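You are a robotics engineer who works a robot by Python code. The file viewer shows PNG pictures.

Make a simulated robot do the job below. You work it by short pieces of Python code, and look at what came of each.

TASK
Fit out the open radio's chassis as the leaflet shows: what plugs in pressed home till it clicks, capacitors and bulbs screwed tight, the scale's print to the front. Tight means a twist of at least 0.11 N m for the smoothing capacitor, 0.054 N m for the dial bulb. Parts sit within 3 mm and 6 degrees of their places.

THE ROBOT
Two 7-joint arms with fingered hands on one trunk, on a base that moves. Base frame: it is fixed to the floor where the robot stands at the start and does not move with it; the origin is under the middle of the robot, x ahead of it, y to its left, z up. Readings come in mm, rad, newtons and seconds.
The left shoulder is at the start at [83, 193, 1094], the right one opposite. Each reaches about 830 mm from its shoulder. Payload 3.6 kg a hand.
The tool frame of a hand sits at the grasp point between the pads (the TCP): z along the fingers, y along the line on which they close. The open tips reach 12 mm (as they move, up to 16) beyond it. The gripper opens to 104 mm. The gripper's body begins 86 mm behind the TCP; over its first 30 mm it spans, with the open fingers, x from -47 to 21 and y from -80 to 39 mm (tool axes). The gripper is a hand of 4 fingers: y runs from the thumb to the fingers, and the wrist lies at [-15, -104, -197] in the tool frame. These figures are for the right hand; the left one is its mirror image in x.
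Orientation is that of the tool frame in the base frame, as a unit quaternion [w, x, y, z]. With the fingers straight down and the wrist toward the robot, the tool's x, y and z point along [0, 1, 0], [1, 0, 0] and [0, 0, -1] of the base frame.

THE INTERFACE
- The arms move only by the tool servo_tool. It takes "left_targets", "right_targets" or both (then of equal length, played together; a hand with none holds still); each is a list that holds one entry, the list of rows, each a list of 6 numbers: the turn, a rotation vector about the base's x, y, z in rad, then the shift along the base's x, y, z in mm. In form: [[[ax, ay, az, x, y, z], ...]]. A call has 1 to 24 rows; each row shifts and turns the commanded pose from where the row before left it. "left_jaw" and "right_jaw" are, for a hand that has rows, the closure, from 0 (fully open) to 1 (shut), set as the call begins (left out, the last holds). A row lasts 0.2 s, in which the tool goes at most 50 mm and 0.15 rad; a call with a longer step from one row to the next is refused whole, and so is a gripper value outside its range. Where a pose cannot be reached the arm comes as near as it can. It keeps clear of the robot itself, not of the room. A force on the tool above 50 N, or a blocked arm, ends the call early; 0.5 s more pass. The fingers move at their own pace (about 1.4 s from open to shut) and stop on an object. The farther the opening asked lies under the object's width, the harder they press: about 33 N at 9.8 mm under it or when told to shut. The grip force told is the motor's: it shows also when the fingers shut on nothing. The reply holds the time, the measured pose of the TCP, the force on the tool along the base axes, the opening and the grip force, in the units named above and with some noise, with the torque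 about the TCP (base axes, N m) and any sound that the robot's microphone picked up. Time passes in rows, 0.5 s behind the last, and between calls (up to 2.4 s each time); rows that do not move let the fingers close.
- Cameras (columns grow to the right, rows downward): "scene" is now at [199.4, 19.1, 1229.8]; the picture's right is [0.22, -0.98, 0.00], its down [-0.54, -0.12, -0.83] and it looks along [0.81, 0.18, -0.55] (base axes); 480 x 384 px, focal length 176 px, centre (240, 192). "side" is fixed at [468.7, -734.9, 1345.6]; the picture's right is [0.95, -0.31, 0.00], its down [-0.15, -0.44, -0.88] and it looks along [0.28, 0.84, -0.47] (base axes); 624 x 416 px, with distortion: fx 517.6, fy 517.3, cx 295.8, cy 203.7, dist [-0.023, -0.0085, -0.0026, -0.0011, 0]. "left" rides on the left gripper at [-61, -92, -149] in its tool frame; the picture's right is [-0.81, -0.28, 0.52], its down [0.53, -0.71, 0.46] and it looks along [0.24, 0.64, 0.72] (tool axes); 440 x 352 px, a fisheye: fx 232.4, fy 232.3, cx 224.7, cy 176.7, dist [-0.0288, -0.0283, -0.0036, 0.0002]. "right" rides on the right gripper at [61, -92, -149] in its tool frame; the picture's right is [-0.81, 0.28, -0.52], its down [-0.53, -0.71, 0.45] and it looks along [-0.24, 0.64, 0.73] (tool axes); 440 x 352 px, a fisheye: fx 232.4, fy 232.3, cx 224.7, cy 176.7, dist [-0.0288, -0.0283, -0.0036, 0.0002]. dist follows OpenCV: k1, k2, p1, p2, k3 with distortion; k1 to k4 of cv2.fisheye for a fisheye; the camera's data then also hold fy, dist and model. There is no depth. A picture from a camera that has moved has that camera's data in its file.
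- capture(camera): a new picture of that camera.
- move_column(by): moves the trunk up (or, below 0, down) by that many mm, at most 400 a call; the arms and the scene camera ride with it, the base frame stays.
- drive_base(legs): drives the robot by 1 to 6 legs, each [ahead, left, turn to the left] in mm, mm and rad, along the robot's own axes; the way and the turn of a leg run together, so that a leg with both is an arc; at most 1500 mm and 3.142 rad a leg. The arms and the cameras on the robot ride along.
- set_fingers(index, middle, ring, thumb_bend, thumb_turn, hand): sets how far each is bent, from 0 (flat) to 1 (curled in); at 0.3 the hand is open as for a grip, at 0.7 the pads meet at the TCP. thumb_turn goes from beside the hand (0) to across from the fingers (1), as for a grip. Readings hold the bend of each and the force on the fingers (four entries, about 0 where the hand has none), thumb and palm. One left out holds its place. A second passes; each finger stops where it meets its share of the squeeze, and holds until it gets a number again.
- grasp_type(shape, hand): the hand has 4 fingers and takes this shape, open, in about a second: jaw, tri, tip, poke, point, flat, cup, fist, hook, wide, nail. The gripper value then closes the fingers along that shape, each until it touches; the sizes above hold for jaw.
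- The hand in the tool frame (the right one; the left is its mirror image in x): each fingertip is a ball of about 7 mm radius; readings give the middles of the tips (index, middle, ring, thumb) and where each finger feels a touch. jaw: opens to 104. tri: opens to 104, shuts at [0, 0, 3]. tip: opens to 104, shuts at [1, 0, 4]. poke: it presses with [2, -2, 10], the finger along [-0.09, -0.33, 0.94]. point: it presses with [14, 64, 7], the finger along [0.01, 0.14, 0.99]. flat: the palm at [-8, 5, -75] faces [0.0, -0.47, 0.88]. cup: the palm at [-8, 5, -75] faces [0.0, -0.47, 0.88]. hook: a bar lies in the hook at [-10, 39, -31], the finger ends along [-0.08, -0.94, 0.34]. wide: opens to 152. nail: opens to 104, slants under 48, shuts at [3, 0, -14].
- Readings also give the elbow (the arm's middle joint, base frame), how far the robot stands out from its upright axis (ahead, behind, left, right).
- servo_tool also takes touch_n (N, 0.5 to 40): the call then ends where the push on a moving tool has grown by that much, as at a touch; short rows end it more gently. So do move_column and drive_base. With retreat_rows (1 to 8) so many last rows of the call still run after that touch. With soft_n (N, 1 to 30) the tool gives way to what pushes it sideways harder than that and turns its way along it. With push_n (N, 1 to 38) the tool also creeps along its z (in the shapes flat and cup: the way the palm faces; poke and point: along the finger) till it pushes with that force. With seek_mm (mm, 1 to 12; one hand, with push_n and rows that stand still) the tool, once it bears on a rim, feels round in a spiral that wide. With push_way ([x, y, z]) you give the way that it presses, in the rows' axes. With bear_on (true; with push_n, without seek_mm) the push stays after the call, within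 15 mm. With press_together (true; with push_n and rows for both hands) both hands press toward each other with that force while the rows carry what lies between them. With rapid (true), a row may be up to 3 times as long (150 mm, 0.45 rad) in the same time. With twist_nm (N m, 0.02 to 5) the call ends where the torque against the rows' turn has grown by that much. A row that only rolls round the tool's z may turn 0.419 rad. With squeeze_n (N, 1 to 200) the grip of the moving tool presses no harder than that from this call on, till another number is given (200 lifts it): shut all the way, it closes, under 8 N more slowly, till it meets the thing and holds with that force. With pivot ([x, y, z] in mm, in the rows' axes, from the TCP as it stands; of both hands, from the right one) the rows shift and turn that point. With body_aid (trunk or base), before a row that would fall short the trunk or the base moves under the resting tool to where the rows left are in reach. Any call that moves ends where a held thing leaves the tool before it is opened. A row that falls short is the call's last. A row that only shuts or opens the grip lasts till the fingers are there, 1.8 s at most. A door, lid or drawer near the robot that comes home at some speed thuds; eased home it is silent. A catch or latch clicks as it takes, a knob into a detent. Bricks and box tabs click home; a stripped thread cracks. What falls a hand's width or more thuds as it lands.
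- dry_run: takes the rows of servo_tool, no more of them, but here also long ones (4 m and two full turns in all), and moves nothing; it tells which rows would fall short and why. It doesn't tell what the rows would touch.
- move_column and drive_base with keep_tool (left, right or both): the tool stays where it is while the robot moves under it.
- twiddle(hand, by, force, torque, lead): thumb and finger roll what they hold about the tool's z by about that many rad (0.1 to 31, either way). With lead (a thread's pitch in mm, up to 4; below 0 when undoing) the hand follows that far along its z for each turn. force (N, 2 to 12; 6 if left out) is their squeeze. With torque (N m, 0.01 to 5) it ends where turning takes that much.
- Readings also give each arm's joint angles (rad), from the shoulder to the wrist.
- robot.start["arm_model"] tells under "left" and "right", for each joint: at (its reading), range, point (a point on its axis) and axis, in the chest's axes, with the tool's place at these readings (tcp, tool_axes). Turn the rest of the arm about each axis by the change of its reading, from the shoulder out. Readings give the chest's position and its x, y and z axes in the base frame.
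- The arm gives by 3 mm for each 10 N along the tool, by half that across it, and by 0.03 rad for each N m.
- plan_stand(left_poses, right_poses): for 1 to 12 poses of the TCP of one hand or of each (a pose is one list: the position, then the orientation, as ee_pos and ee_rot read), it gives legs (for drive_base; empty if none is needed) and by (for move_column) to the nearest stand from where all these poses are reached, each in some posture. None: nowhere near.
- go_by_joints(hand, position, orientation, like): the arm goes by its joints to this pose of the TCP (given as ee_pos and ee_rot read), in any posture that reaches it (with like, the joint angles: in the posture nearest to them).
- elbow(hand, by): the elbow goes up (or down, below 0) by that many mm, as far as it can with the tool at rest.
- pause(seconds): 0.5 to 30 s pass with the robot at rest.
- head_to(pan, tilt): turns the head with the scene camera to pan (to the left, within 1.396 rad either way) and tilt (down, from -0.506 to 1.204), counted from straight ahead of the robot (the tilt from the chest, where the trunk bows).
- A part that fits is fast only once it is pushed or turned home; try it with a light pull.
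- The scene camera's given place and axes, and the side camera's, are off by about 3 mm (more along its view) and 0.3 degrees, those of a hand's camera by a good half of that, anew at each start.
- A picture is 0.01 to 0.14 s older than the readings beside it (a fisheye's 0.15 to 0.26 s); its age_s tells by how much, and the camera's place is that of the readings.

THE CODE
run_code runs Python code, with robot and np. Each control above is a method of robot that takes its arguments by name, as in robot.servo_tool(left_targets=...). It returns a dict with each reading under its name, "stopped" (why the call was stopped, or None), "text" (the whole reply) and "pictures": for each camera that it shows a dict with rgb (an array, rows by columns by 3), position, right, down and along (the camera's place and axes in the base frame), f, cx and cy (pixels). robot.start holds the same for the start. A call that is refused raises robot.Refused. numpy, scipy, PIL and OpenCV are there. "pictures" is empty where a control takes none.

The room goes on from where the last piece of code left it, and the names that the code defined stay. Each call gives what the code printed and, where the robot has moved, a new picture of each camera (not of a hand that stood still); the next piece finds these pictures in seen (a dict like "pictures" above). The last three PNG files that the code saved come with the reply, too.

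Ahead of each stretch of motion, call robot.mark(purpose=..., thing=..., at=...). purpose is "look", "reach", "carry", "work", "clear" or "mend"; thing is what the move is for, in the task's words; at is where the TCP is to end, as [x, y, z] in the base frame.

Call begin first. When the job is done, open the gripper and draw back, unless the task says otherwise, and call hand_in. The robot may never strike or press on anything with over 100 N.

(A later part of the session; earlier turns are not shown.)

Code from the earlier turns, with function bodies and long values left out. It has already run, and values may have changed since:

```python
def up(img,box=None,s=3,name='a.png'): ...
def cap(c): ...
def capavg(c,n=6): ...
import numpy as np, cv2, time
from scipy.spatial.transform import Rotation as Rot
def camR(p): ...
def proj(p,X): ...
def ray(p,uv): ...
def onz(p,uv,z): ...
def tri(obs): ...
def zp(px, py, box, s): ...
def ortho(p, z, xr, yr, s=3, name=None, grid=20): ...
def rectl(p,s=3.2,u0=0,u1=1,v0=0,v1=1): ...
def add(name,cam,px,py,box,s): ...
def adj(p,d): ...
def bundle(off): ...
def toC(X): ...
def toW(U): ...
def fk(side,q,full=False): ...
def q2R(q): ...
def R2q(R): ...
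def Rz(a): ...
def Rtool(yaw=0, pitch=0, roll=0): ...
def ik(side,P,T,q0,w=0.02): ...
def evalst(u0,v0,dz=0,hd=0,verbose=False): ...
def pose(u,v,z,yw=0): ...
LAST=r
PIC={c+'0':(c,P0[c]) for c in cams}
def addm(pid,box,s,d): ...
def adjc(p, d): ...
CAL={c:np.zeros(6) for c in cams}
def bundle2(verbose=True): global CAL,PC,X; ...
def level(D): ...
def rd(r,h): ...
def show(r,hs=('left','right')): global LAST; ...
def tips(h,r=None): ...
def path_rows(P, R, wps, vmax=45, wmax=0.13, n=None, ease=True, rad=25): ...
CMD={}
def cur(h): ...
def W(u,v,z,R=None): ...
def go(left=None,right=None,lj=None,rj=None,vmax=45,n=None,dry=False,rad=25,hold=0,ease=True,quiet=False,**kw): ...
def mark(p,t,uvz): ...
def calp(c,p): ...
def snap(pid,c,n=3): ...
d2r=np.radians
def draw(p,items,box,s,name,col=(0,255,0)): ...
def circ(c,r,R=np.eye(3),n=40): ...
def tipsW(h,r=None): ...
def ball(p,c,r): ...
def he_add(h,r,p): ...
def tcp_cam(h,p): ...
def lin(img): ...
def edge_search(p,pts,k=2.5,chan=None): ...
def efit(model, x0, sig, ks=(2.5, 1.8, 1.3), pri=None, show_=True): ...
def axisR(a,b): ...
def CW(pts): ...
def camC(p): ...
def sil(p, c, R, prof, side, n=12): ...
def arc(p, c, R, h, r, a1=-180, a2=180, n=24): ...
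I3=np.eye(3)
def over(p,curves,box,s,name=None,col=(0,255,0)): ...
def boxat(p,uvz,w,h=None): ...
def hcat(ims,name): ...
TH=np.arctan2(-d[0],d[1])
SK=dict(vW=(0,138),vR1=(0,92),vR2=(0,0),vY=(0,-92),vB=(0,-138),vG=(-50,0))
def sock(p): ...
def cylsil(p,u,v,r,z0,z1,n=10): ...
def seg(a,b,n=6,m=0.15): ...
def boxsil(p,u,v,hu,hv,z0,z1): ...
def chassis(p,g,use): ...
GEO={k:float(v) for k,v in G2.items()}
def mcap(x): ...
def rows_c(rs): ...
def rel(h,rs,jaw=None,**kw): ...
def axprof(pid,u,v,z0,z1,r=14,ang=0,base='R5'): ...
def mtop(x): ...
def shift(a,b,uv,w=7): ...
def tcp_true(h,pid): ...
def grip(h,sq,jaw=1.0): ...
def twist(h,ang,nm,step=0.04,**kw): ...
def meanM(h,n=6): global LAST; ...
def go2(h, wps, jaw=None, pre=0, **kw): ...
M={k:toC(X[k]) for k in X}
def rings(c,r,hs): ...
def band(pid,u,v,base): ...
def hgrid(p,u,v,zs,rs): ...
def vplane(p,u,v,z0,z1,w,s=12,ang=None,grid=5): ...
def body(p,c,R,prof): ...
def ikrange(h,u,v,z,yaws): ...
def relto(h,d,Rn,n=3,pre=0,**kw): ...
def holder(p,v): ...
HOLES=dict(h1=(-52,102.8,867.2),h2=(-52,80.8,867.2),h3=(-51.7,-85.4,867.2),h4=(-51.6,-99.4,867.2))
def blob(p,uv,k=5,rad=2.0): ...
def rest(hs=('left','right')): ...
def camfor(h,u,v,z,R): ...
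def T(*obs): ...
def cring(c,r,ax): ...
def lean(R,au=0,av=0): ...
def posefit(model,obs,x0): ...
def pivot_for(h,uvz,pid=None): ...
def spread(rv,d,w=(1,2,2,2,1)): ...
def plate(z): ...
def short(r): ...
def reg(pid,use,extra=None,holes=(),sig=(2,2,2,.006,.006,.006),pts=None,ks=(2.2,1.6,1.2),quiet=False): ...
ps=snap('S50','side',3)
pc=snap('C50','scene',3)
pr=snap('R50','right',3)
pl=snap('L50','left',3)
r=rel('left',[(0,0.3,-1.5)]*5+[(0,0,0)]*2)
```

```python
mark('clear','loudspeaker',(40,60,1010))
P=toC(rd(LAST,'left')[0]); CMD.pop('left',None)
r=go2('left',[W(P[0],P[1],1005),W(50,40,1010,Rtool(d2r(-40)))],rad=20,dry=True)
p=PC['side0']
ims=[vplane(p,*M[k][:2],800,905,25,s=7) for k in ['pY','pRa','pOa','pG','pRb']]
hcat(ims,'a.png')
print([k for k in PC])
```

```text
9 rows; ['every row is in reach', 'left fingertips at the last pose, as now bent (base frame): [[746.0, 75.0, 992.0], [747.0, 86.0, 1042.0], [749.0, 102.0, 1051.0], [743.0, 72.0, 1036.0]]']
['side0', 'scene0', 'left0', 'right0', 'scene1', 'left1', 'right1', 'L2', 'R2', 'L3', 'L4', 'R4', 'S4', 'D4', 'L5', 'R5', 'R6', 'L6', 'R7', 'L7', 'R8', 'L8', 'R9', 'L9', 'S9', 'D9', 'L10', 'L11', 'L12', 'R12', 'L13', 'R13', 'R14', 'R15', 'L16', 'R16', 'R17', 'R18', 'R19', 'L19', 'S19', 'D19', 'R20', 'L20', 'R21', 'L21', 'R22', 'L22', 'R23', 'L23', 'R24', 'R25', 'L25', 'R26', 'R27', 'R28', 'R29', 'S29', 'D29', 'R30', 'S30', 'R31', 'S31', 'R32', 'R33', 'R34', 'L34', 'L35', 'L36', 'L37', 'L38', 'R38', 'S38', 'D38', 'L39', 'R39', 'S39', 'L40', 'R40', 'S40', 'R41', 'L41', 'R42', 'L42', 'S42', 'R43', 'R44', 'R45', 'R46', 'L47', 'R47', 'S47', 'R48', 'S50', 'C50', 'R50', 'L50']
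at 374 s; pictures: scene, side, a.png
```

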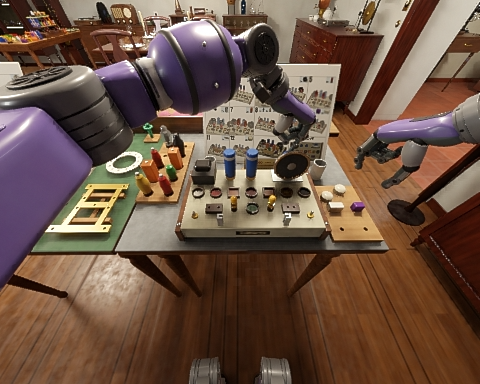

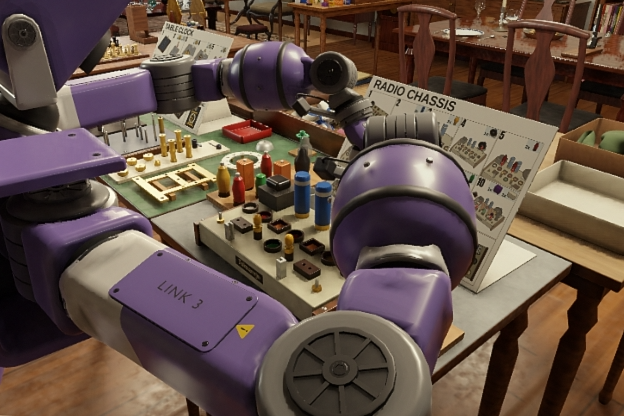

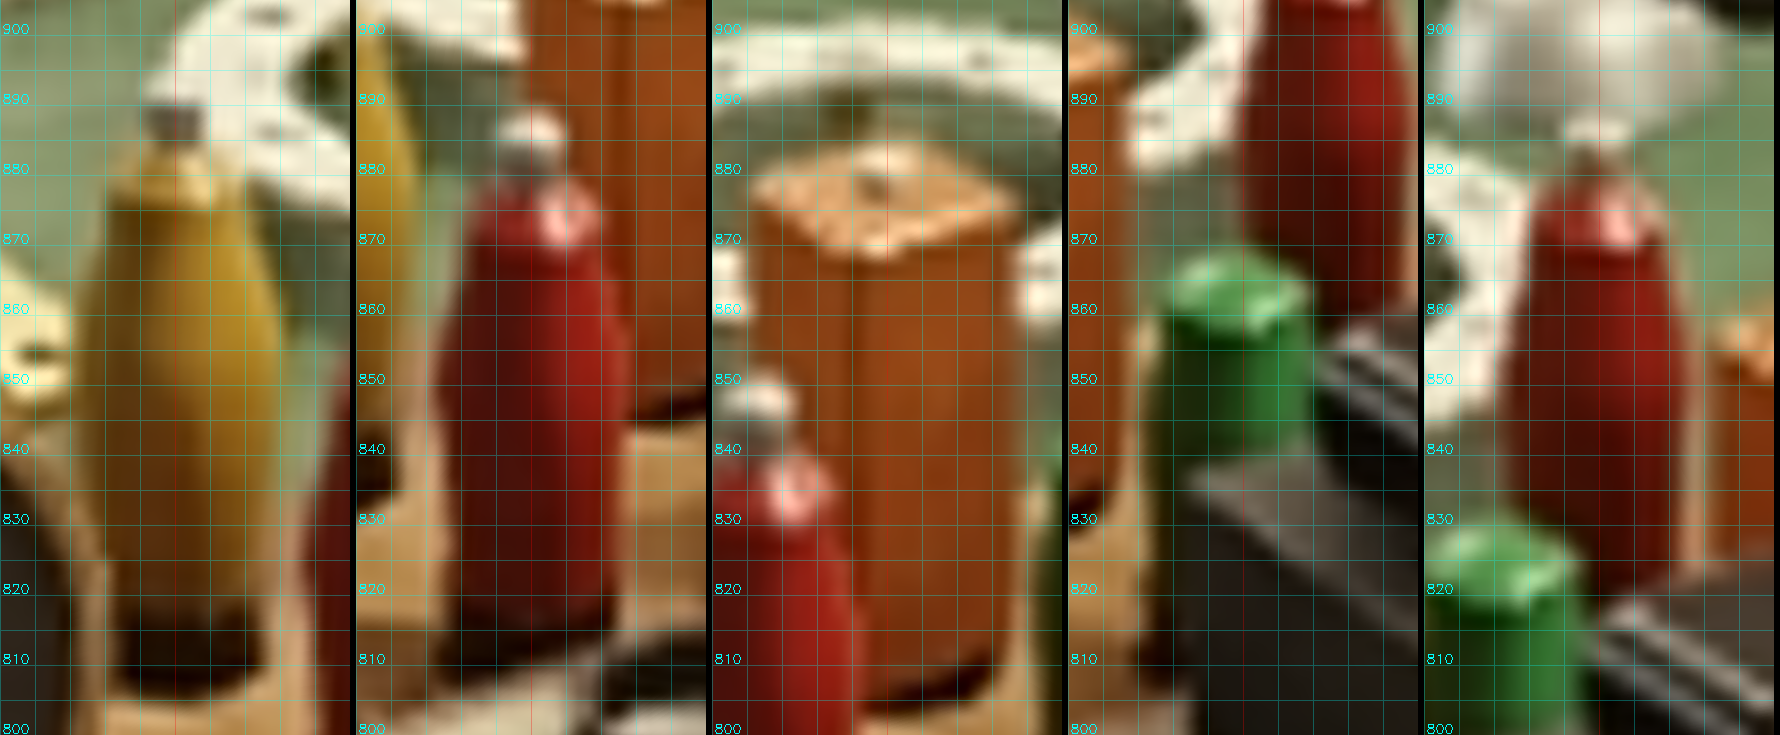

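```python
mark('reach','red valve',(38,240,935))
r=go2('left',[W(P[0],P[1],1010),W(45,130,1000,Rtool(d2r(-25))),W(38,240,935,Rtool(0))],rad=20)
if not short(r):
    r=robot.grasp_type(shape='tip',hand='left'); show(r,['left'])
    for pid,c in [('L51','left'),('R51','right'),('S51','side')]: snap(pid,c,3)
    hcat([cv2.resize(PC['R51']['rgb'],None,fx=2,fy=2,interpolation=cv2.INTER_CUBIC),cv2.resize(PC['L51']['rgb'],None,fx=2,fy=2,interpolation=cv2.INTER_CUBIC)],'c.png')
    b=boxat(PC['R51'],(70,-104,890),110)
    hcat([cv2.resize(PC[k]['rgb'][b[1]:b[3],b[0]:b[2]],None,fx=7,fy=7,interpolation=cv2.INTER_CUBIC) for k in ['R50','R51']],'b.png')
```

```text
t 377.8 stopped: None left joints allow a turn about the tool's z of: [3.491, -2.443]
  l uvz [ 39.4 244.3 919.1] rot [-0.4  1.1 -0.2] F [ 0.3 -0.  -1.3] M [-0.011  0.026 -0.01 ] w 0.0 g 0.1 ff [0.1, 0.0, 0.1, 0.0, 0.0, 0.1]
t 378.7 stopped: None 
  l uvz [ 39.5 243.7 919.3] rot [-0.2  1.1 -0.3] F [ 0.5 -0.2  0.1] M [ 0.015 -0.017 -0.03 ] w 95.2 g 0.0 ff [0.0, 0.0, 0.0, 0.1, 0.1, 0.0]
at 379 s; pictures: scene, left, side, c.png, b.png
```

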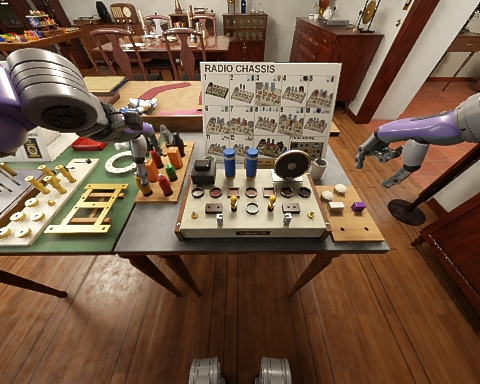

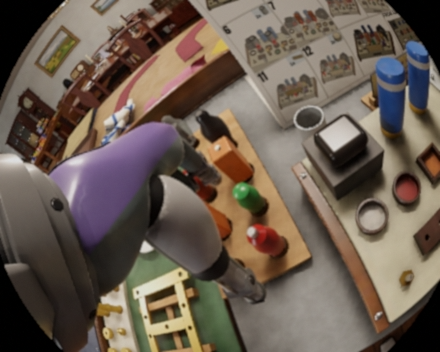

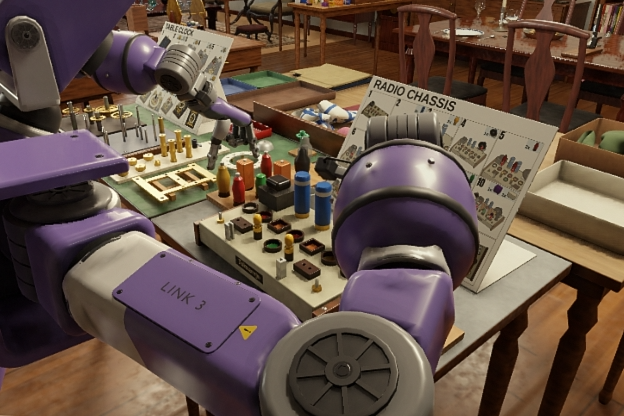

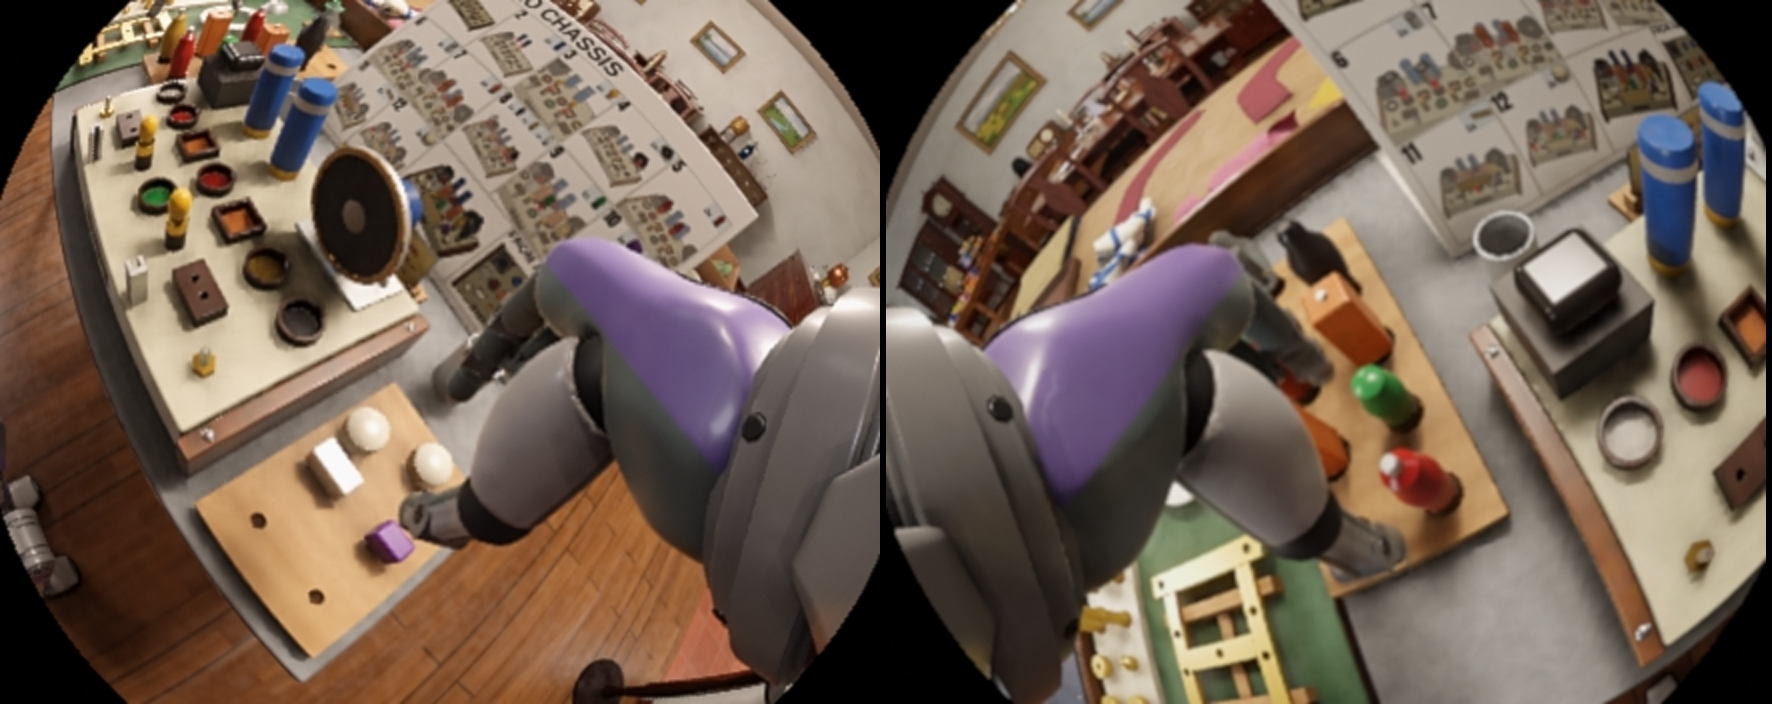

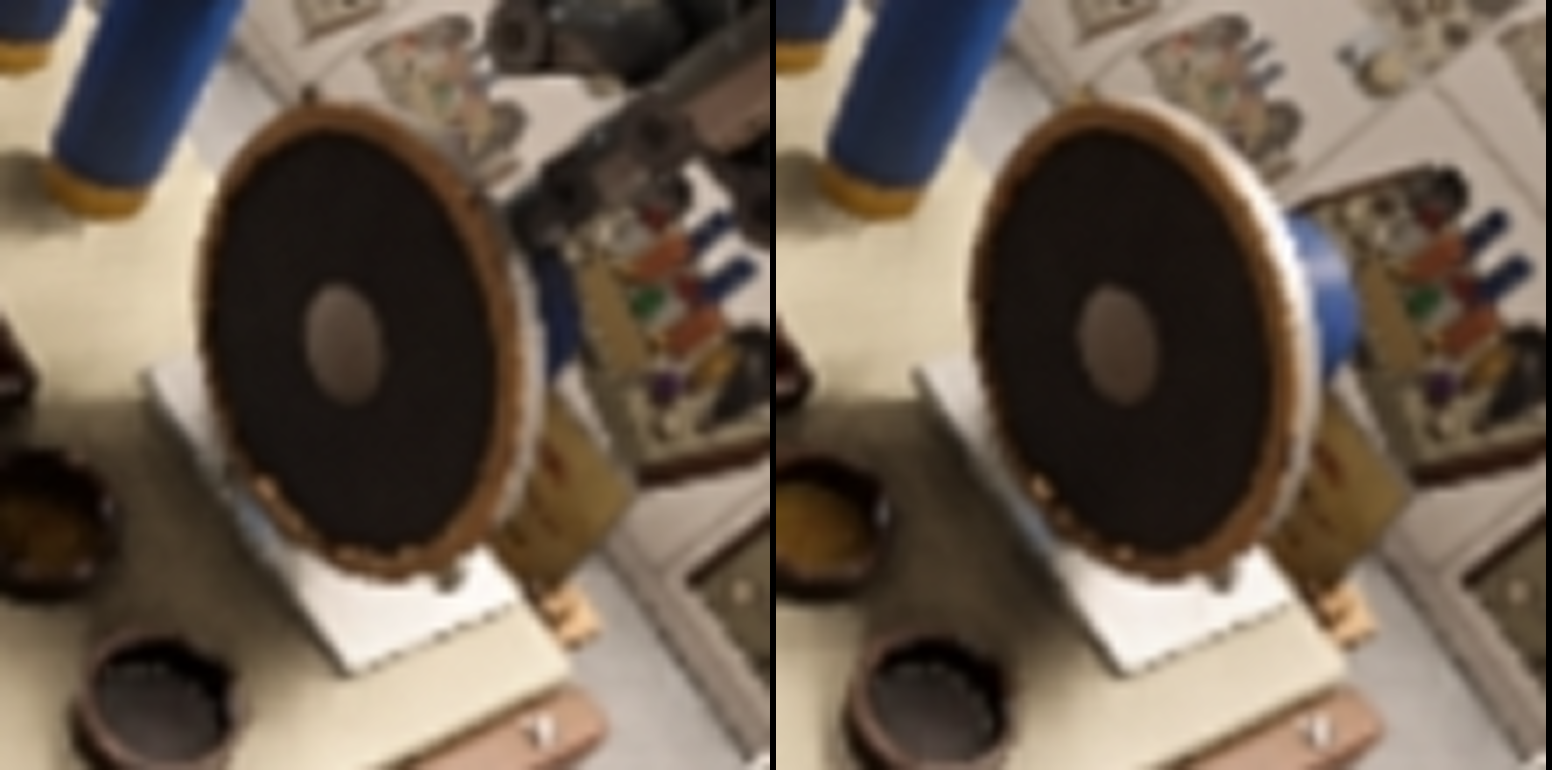

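```python
pL=reg('L51',['vW','vR1','if1'],holes=['h1']); pS=reg('S51',['vW','vR1','vR2','if1','if2','vG'],extra=lambda q:holder(q,43.9)+holder(q,-43.9))
print(tcp_true('left','L51'), toC(rd(LAST,'left')[0]))
ims=[vplane(p,*M['pRa'][:2],800,905,25,s=7) for p in [pL,pS]]+[vplane(p,*M['pG'][:2],800,905,25,s=7) for p in [pL]]+[vplane(p,*M['pOb'][:2],800,905,28,s=7) for p in [pL]]
hcat(ims,'a.png')
up(pL['rgb'],(190,100,330,290),6,'b.png')
print(GEO)
```

```text
reg L51 [ 0.51  0.08  1.73 -0.04 -0.    0.07] holes [0.4]
reg S51 [ 0.09  0.25  2.87 -0.04 -0.01 -0.08] holes []
(array([ 40.517, 243.795, 918.063]), array([-0.184,  1.16 , -0.278])) [ 39.5   243.717 919.3  ]
{'ro': 16.03, 'zt': 864.02, 'zb': 855.82, 'rc': 13.55, 'zc': 865.31, 'sq': 15.75, 'cu': 64.41, 'c1': 56.4, 'c2': -2.13}
at 379 s; pictures: a.png, b.png
```

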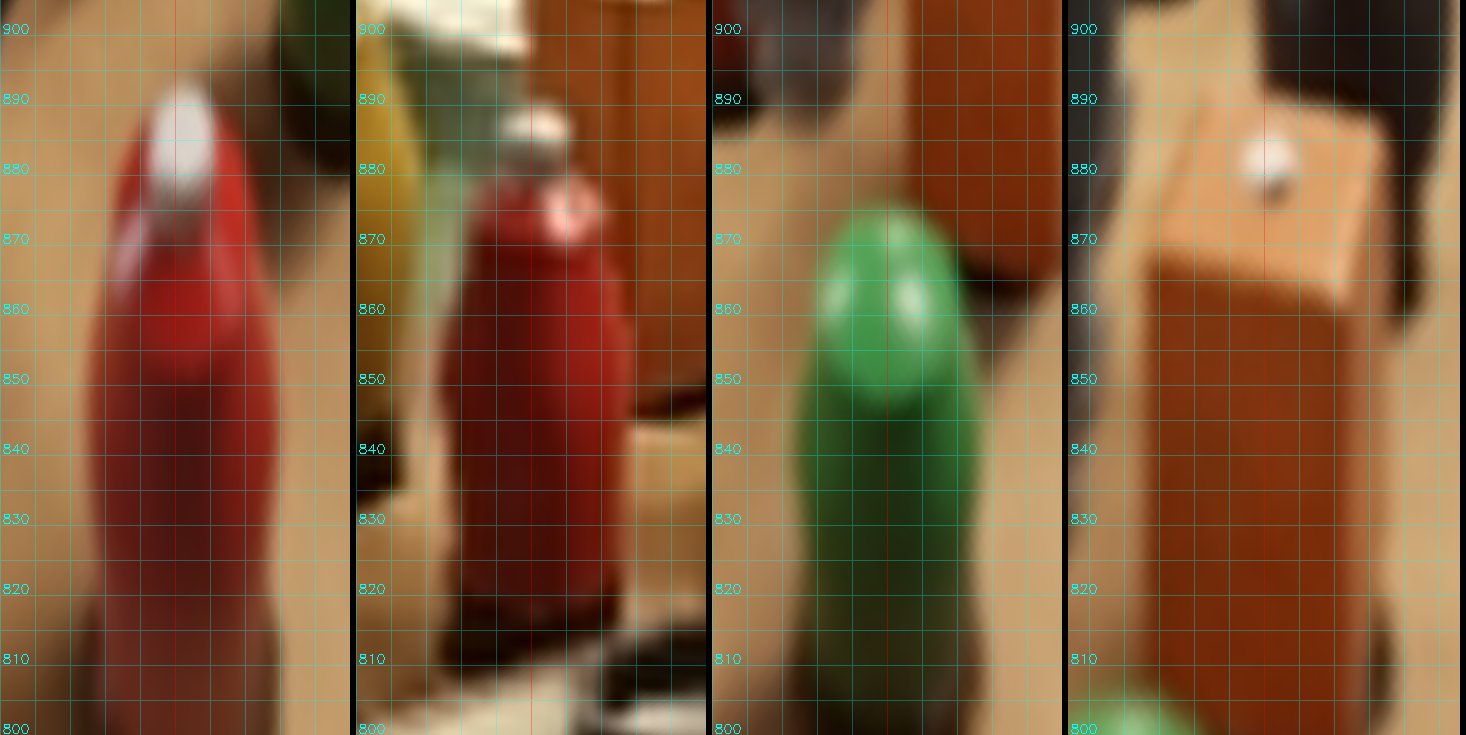

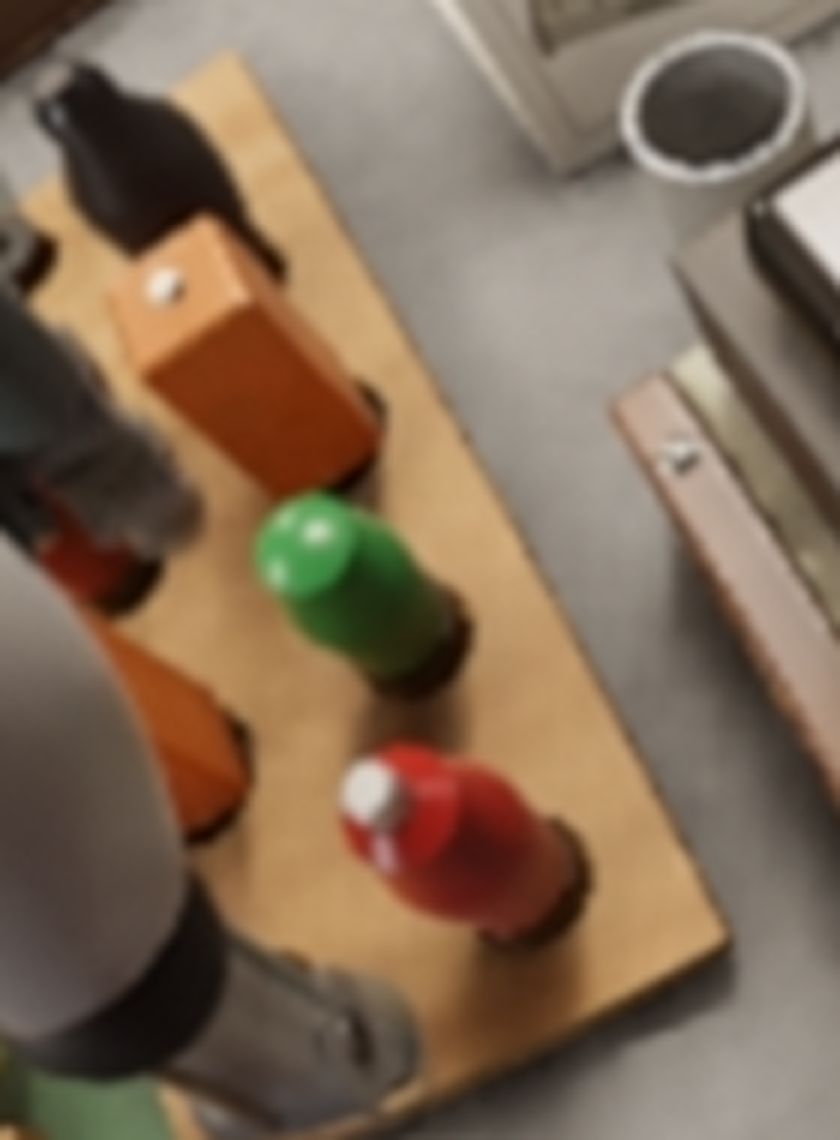

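```python
hs=np.array([822,832,841,850,860,871])-886.5
def vmodel(ps,c,R,prof,n=14,cap=True):
    out=[]
    for p,sides in ps:
        for s in sides: out.append((p,sil(p,np.array(c,float),R,prof,s,n)))
    return out
m=lambda x:vmodel([(pL,(1,-1)),(pS,(1,-1))],[x[0],x[1],886.5],I3,np.c_[hs,x[2:8]])+[(pL,arc(pL,np.array([x[0],x[1],x[8]]),I3,0,4.5,90,270,8))]
x=efit(m,[40.7,239.5,11.7,12.2,13,13.4,12.3,9.8,886.5],[2,2,1,1,1,1,1,1,2])
RED=np.c_[hs,x[2:8]]
hcat([over(p,m(x),boxat(p,(40,240,850),70),10) for p in (pL,pS)],'a.png')
```

```text
fit [ 40.79 238.65  12.56  12.34  12.59  14.02  12.49  10.45 885.16] sd [0.45 0.35 0.47 0.38 0.26 0.5  0.31 0.33 1.11] medres 0.1275810851637953
at 379 s; pictures: a.png
```

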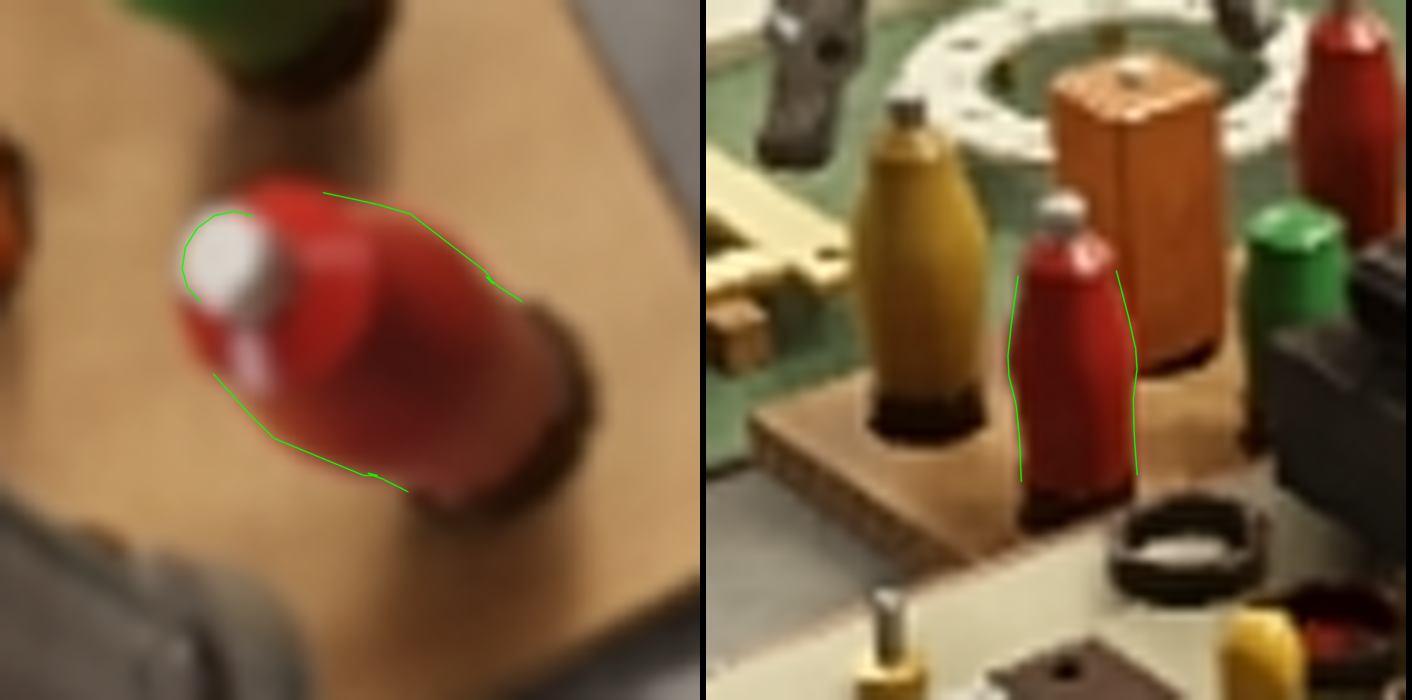

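```python
mark('reach','red valve',(41,238.8,857))
CMD.pop('left',None)
P,R=rd(LAST,'left'); rv=Rz(-TH)@Rot.from_matrix(Rtool(0)@R.T).as_rotvec()
rows=[tuple(rv/2)+(0.4,-2.5,-4),tuple(rv/2)+(0.4,-2.4,-12),(0,0,-18),(0,0,-16),(0,0,-8),(0,0,-3.5),(0,0,0)]
r=rel('left',rows,jaw=0.6); tips('left')
pL=snap('L52','left'); pS=snap('S52','side')
reg('L52',['vW','vR1'],holes=['h1']); print(tcp_true('left','L52'))
hcat([vplane(PC[k],40.8,238.8,810,905,45,s=8) for k in ['L52','S52']],'a.png')
```

```text
t 380.7 stopped: None left joints allow a turn about the tool's z of: [3.665, -2.094]
  l uvz [ 39.9 237.2 858.2] rot [-0.2  0.4  0.1] F [0.  0.6 0. ] M [ 0.004 -0.045  0.01 ] w 38.8 g 0.0 ff [0.0, 0.2, 0.0, 0.0, 0.1, 0.0]
  tips [[-0.2, 27.6, 3.5], [8.9, -4.1, -46.9], [24.4, -7.5, -55.1], [-0.3, -29.7, 3.4]] bend [0.53, 0.93, 0.95, 0.55, 1.0] q [2.29, 1.08, -1.857, 2.124, 0.934, -1.121, 1.239] elbow [-232.  487. 1106.]
reg L52 [-1.95 -0.53 -1.16 -0.03  0.04 -0.06] holes []
(array([ 39.21 , 239.123, 861.869]), array([-0.018,  0.295,  0.264]))
at 381 s; pictures: scene, left, side, a.png
```

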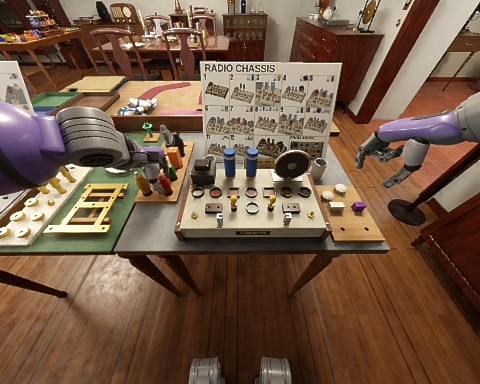

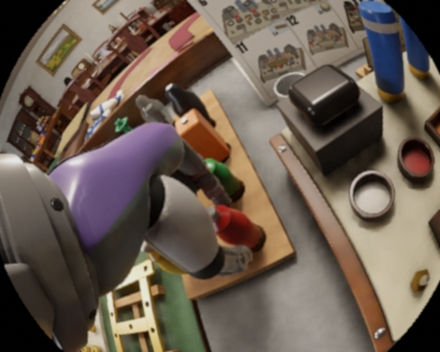

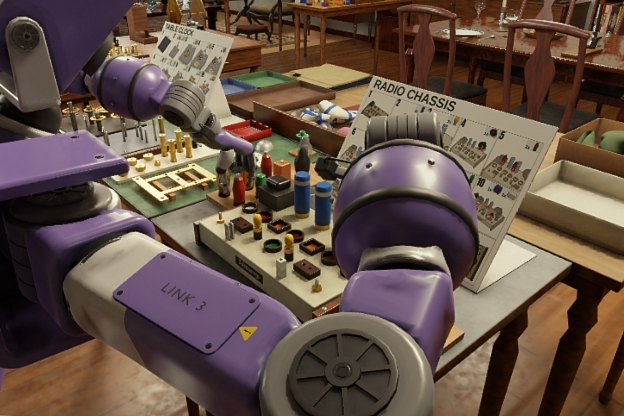

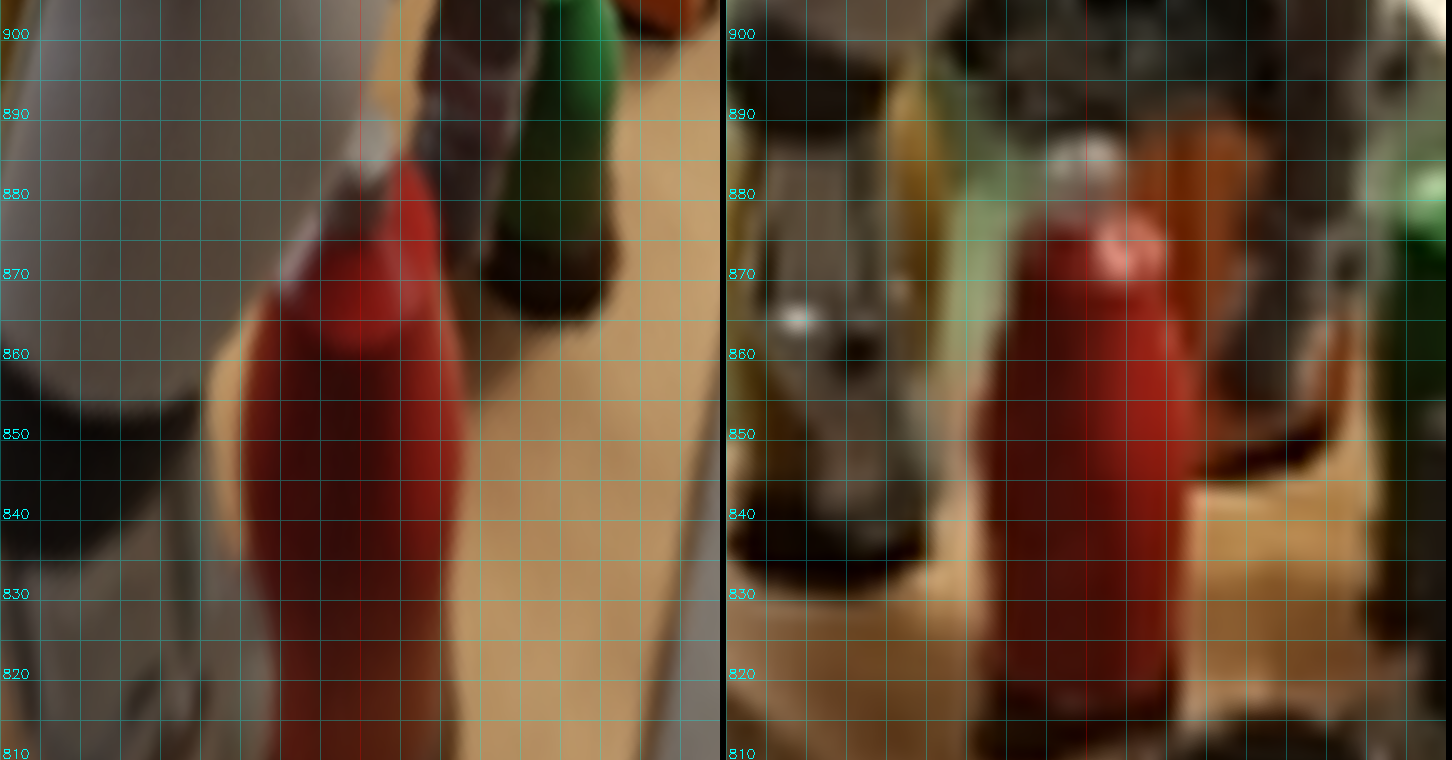

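```python
r=grip('left',18)
```

```text
t 382.2 stopped: None left joints allow a turn about the tool's z of: [3.665, -2.094]
  l uvz [ 40.  237.3 857.9] rot [-0.   0.4  0.1] F [ 0.6  0.7 -0.3] M [ 0.019 -0.007 -0.01 ] w 19.5 g 7.4 ff [15.1, 0.0, 0.1, 0.0, 14.5, 0.0]
  tips [[0.4, 14.8, 4.5], [7.6, -3.0, -51.6], [24.8, -6.6, -60.3], [-0.2, -19.4, 2.8]] bend [0.63, 0.96, 0.98, 0.61, 1.0] q [2.29, 1.08, -1.857, 2.124, 0.932, -1.121, 1.239] elbow [-232.  487. 1107.]
  touch [[-0.8, 11.1, 3.6], None, None, [-1.6, -15.1, 3.0]] meanF [-0.04  0.25 -0.04]
at 382 s; pictures: scene, left, side
```

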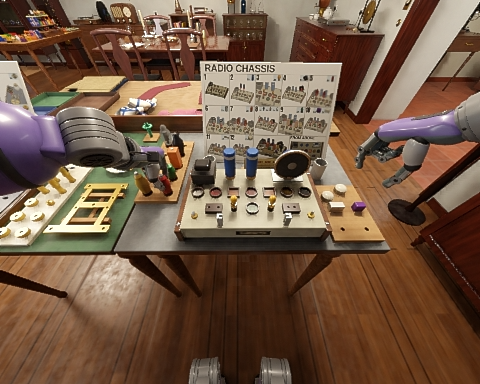

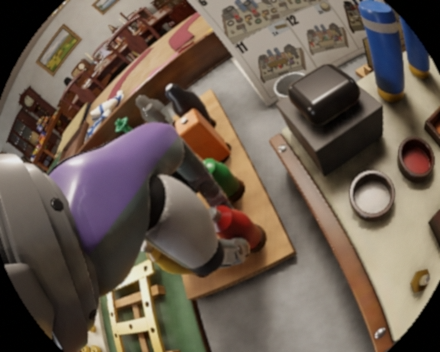

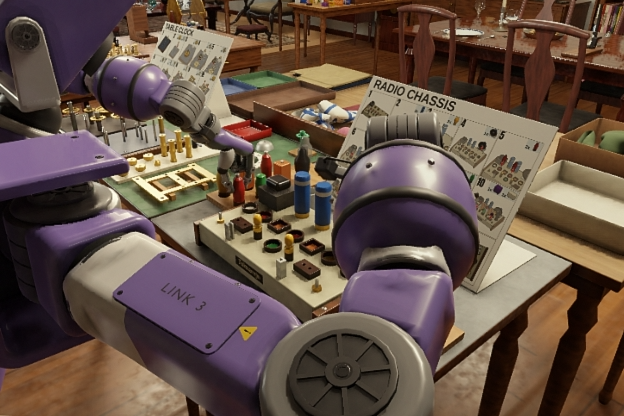

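```python
mark('carry','red valve',(2,92,935))
P=toC(rd(LAST,'left')[0]); CMD.pop('left',None)
r=go2('left',[W(P[0],P[1],905),W(8,215,950,Rtool(0)),W(2,130,950),W(2,92,937)],rad=15,vmax=40,hold=1)
tips('left')
for pid,c in [('L53','left'),('R53','right'),('S53','side')]: snap(pid,c,3)
pL=reg('L53',['vW','if1','vR2','vG','if2'],holes=['h1','h2'],extra=lambda q:holder(q,43.9)); pR=reg('R53',['vR2','if2','vY','vB','vG','vW'],holes=['h3','h4']); pS=reg('S53',['vW','vR2','if1','if2','vG'],extra=lambda q:holder(q,43.9)+holder(q,-43.9))
print(tcp_true('left','L53'))
hcat([vplane(p,0,92,850,975,35,s=7) for p in [pL,pS,pR]],'a.png')
```

```text
t 384.4 stopped: None left joints allow a turn about the tool's z of: [4.014, -2.269]
  l uvz [  2.   93.7 936.7] rot [-0.  -0.2 -0.4] F [ 0.2  0.2 -0.6] M [-0.024  0.02   0.02 ] w 20.4 g 8.6 ff [7.2, 0.0, 0.1, 0.0, 7.1, 0.0]
  tips [[-0.4, 15.9, 4.1], [8.0, -2.0, -58.5], [25.0, -4.5, -65.2], [-1.7, -20.3, 3.8]] bend [0.63, 1.0, 1.0, 0.6, 1.0] q [2.431, 0.67, -1.728, 2.199, 1.108, -1.438, 1.583] elbow [-151.  395. 1160.]
reg L53 [-2.56  7.62 -0.59 -1.58  0.11  1.31] holes [0.3 0.2]
reg R53 [-0.06  2.71  0.92 -0.23  0.25 -0.01] holes [0.1 0.2]
reg S53 [-0.11  0.22  2.49 -0.04 -0.02 -0.09] holes []
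(array([  1.146,  95.363, 937.367]), array([-1.204, -1.941, -0.082]))
at 384 s; pictures: scene, left, side, a.png
```

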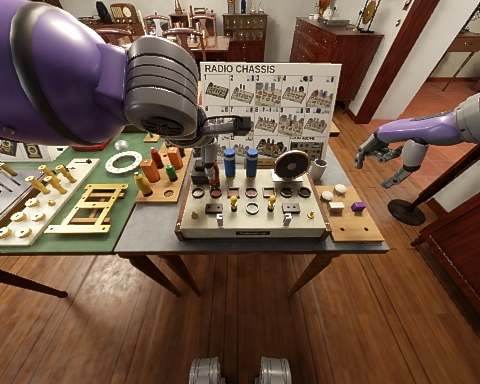

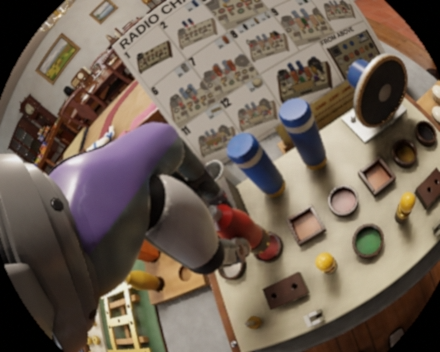

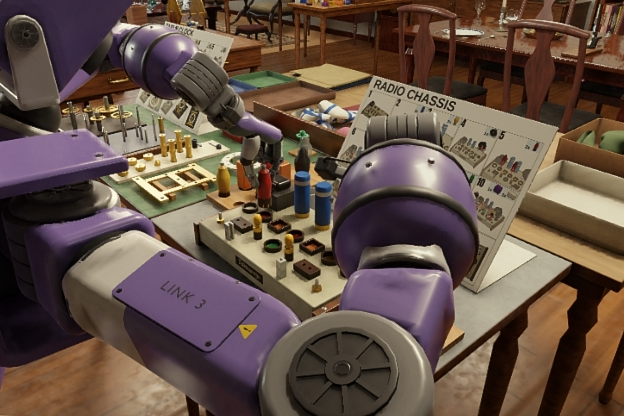

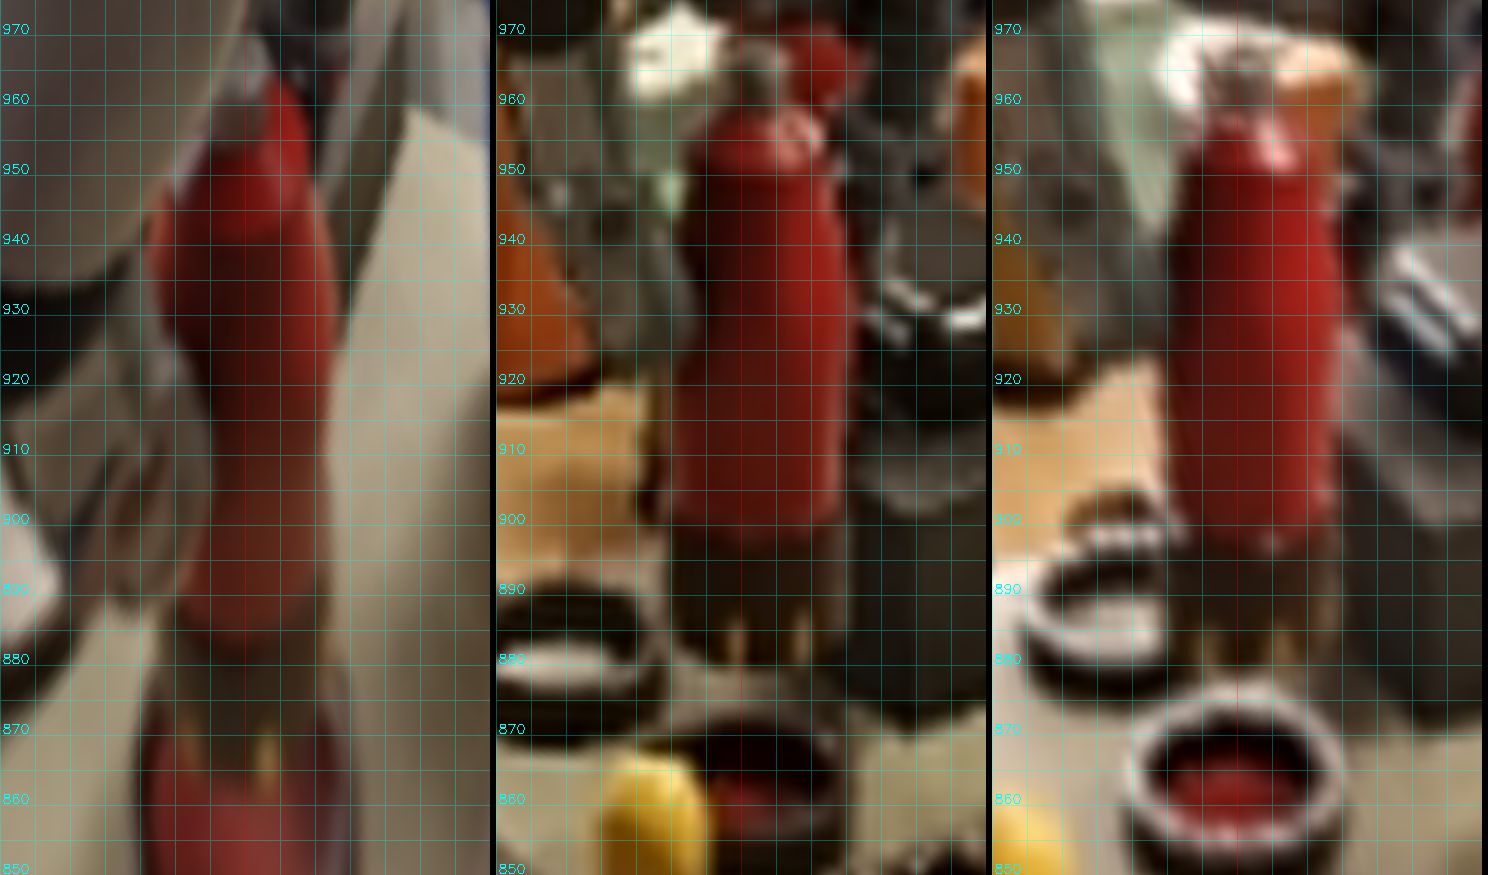

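```python
snap('L53','left',3)
pL=reg('L53',['vW','if1','vR2','vG','if2'],holes=['h1','h2'],extra=lambda q:holder(q,43.9))
print(tcp_true('left','L53'))
# profile counted from the foot
REDp=np.array([(1,12.4),(17,12.4),(26,12.4),(35,12.8),(44,13.7),(54,12.5),(65,10.3)],float)
def vfit(ps,prof,x0,sig=(3,3,.3,.06,.06,.3),rng=None,s=8,w=80,name='a.png',extra=None):
    def m(x):
        R=axisR(x[3],x[4]); out=[]
        for p,sides,(h0,h1) in ps:
            hh=np.linspace(h0,h1,8); pr=np.c_[hh,np.interp(hh,prof[:,0],prof[:,1])+x[5]]
            for sd in sides: out.append((p,sil(p,x[:3],R,pr,sd,14)))
        return out+(extra(x,R) if extra else [])
    x=efit(m,list(x0)+[0]*(6-len(x0)),sig)
    print('foot',x[:3].round(2),'lean deg (+u,+v)',np.degrees(x[3:5]).round(1))
    seenp=[]; ims=[]
    for p,_,_ in ps:
        if any(p is q for q in seenp): continue
        seenp.append(p); ims.append(over(p,m(x),boxat(p,(x[0],x[1],x[2]+25),w),s))
    hcat(ims,name); return x
x=vfit([(pL,(1,),(3,60)),(pS,(1,-1),(3,38)),(pR,(1,-1),(3,38)),(pS,(1,-1),(52,65)),(pR,(-1,),(52,65))],REDp,[1,92,885.5],s=7)
```

```text
reg L53 [-2.64  7.88 -0.73 -1.66  0.11  1.34] holes [0.3 0.2]
(array([  1.087,  95.377, 937.455]), array([-1.251, -2.011, -0.104]))
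fit [  2.83  93.58 885.44   0.01   0.01   0.25] sd [0.64 0.63 0.33 0.02 0.02 0.2 ] medres 0.27166861175094287
foot [  2.83  93.58 885.44] lean deg (+u,+v) [0.8 0.6]
at 384 s; pictures: a.png
```

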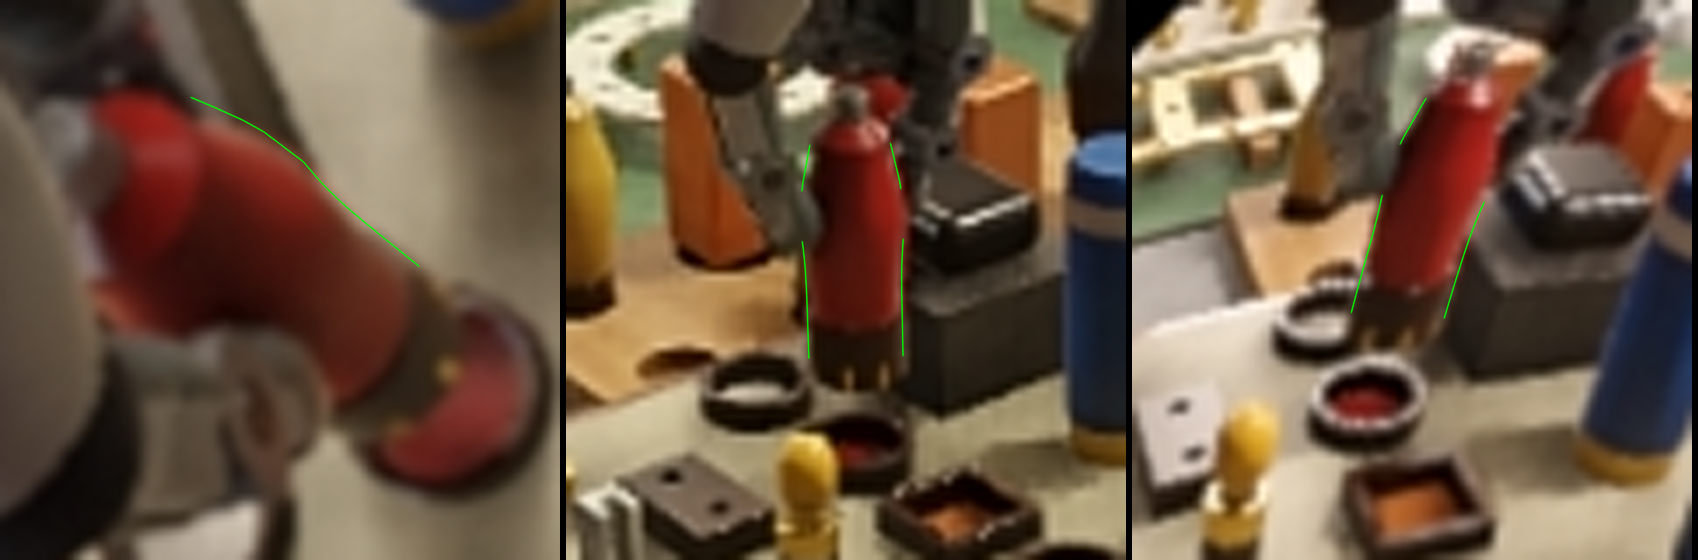

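```python
print(SK,HOLES)
p0=adjc(PIC['L53'][1],CAL['left'])
use=['if1','vR2','vG','if2','vY','vB']
pL=reg('L53',use,holes=['h1','h2','h3','h4'],extra=lambda q:holder(q,43.9)+holder(q,-43.9))
print(tcp_true('left','L53'))
a=over(p0,chassis(p0,GEO,use+['vR1'])+[(p0,CW(circ(np.array(HOLES[h]),2.3))) for h in HOLES],(220,100,440,330),4)
b=over(pL,chassis(pL,GEO,use+['vR1'])+[(pL,CW(circ(np.array(HOLES[h]),2.3))) for h in HOLES],(220,100,440,330),4)
hcat([a,b],'a.png')
```

```text
{'vW': (0, 138), 'vR1': (0, 92), 'vR2': (0, 0), 'vY': (0, -92), 'vB': (0, -138), 'vG': (-50, 0)} {'h1': (-52, 102.8, 867.2), 'h2': (-52, 80.8, 867.2), 'h3': (-51.7, -85.4, 867.2), 'h4': (-51.6, -99.4, 867.2)}
reg L53 [-0.29 -0.25  0.46 -0.18  0.29 -0.26] holes [1.1 0.6]
(array([  3.49 ,  92.983, 938.386]), array([ 0.334, -0.523, -0.415]))
at 384 s; pictures: a.png
```

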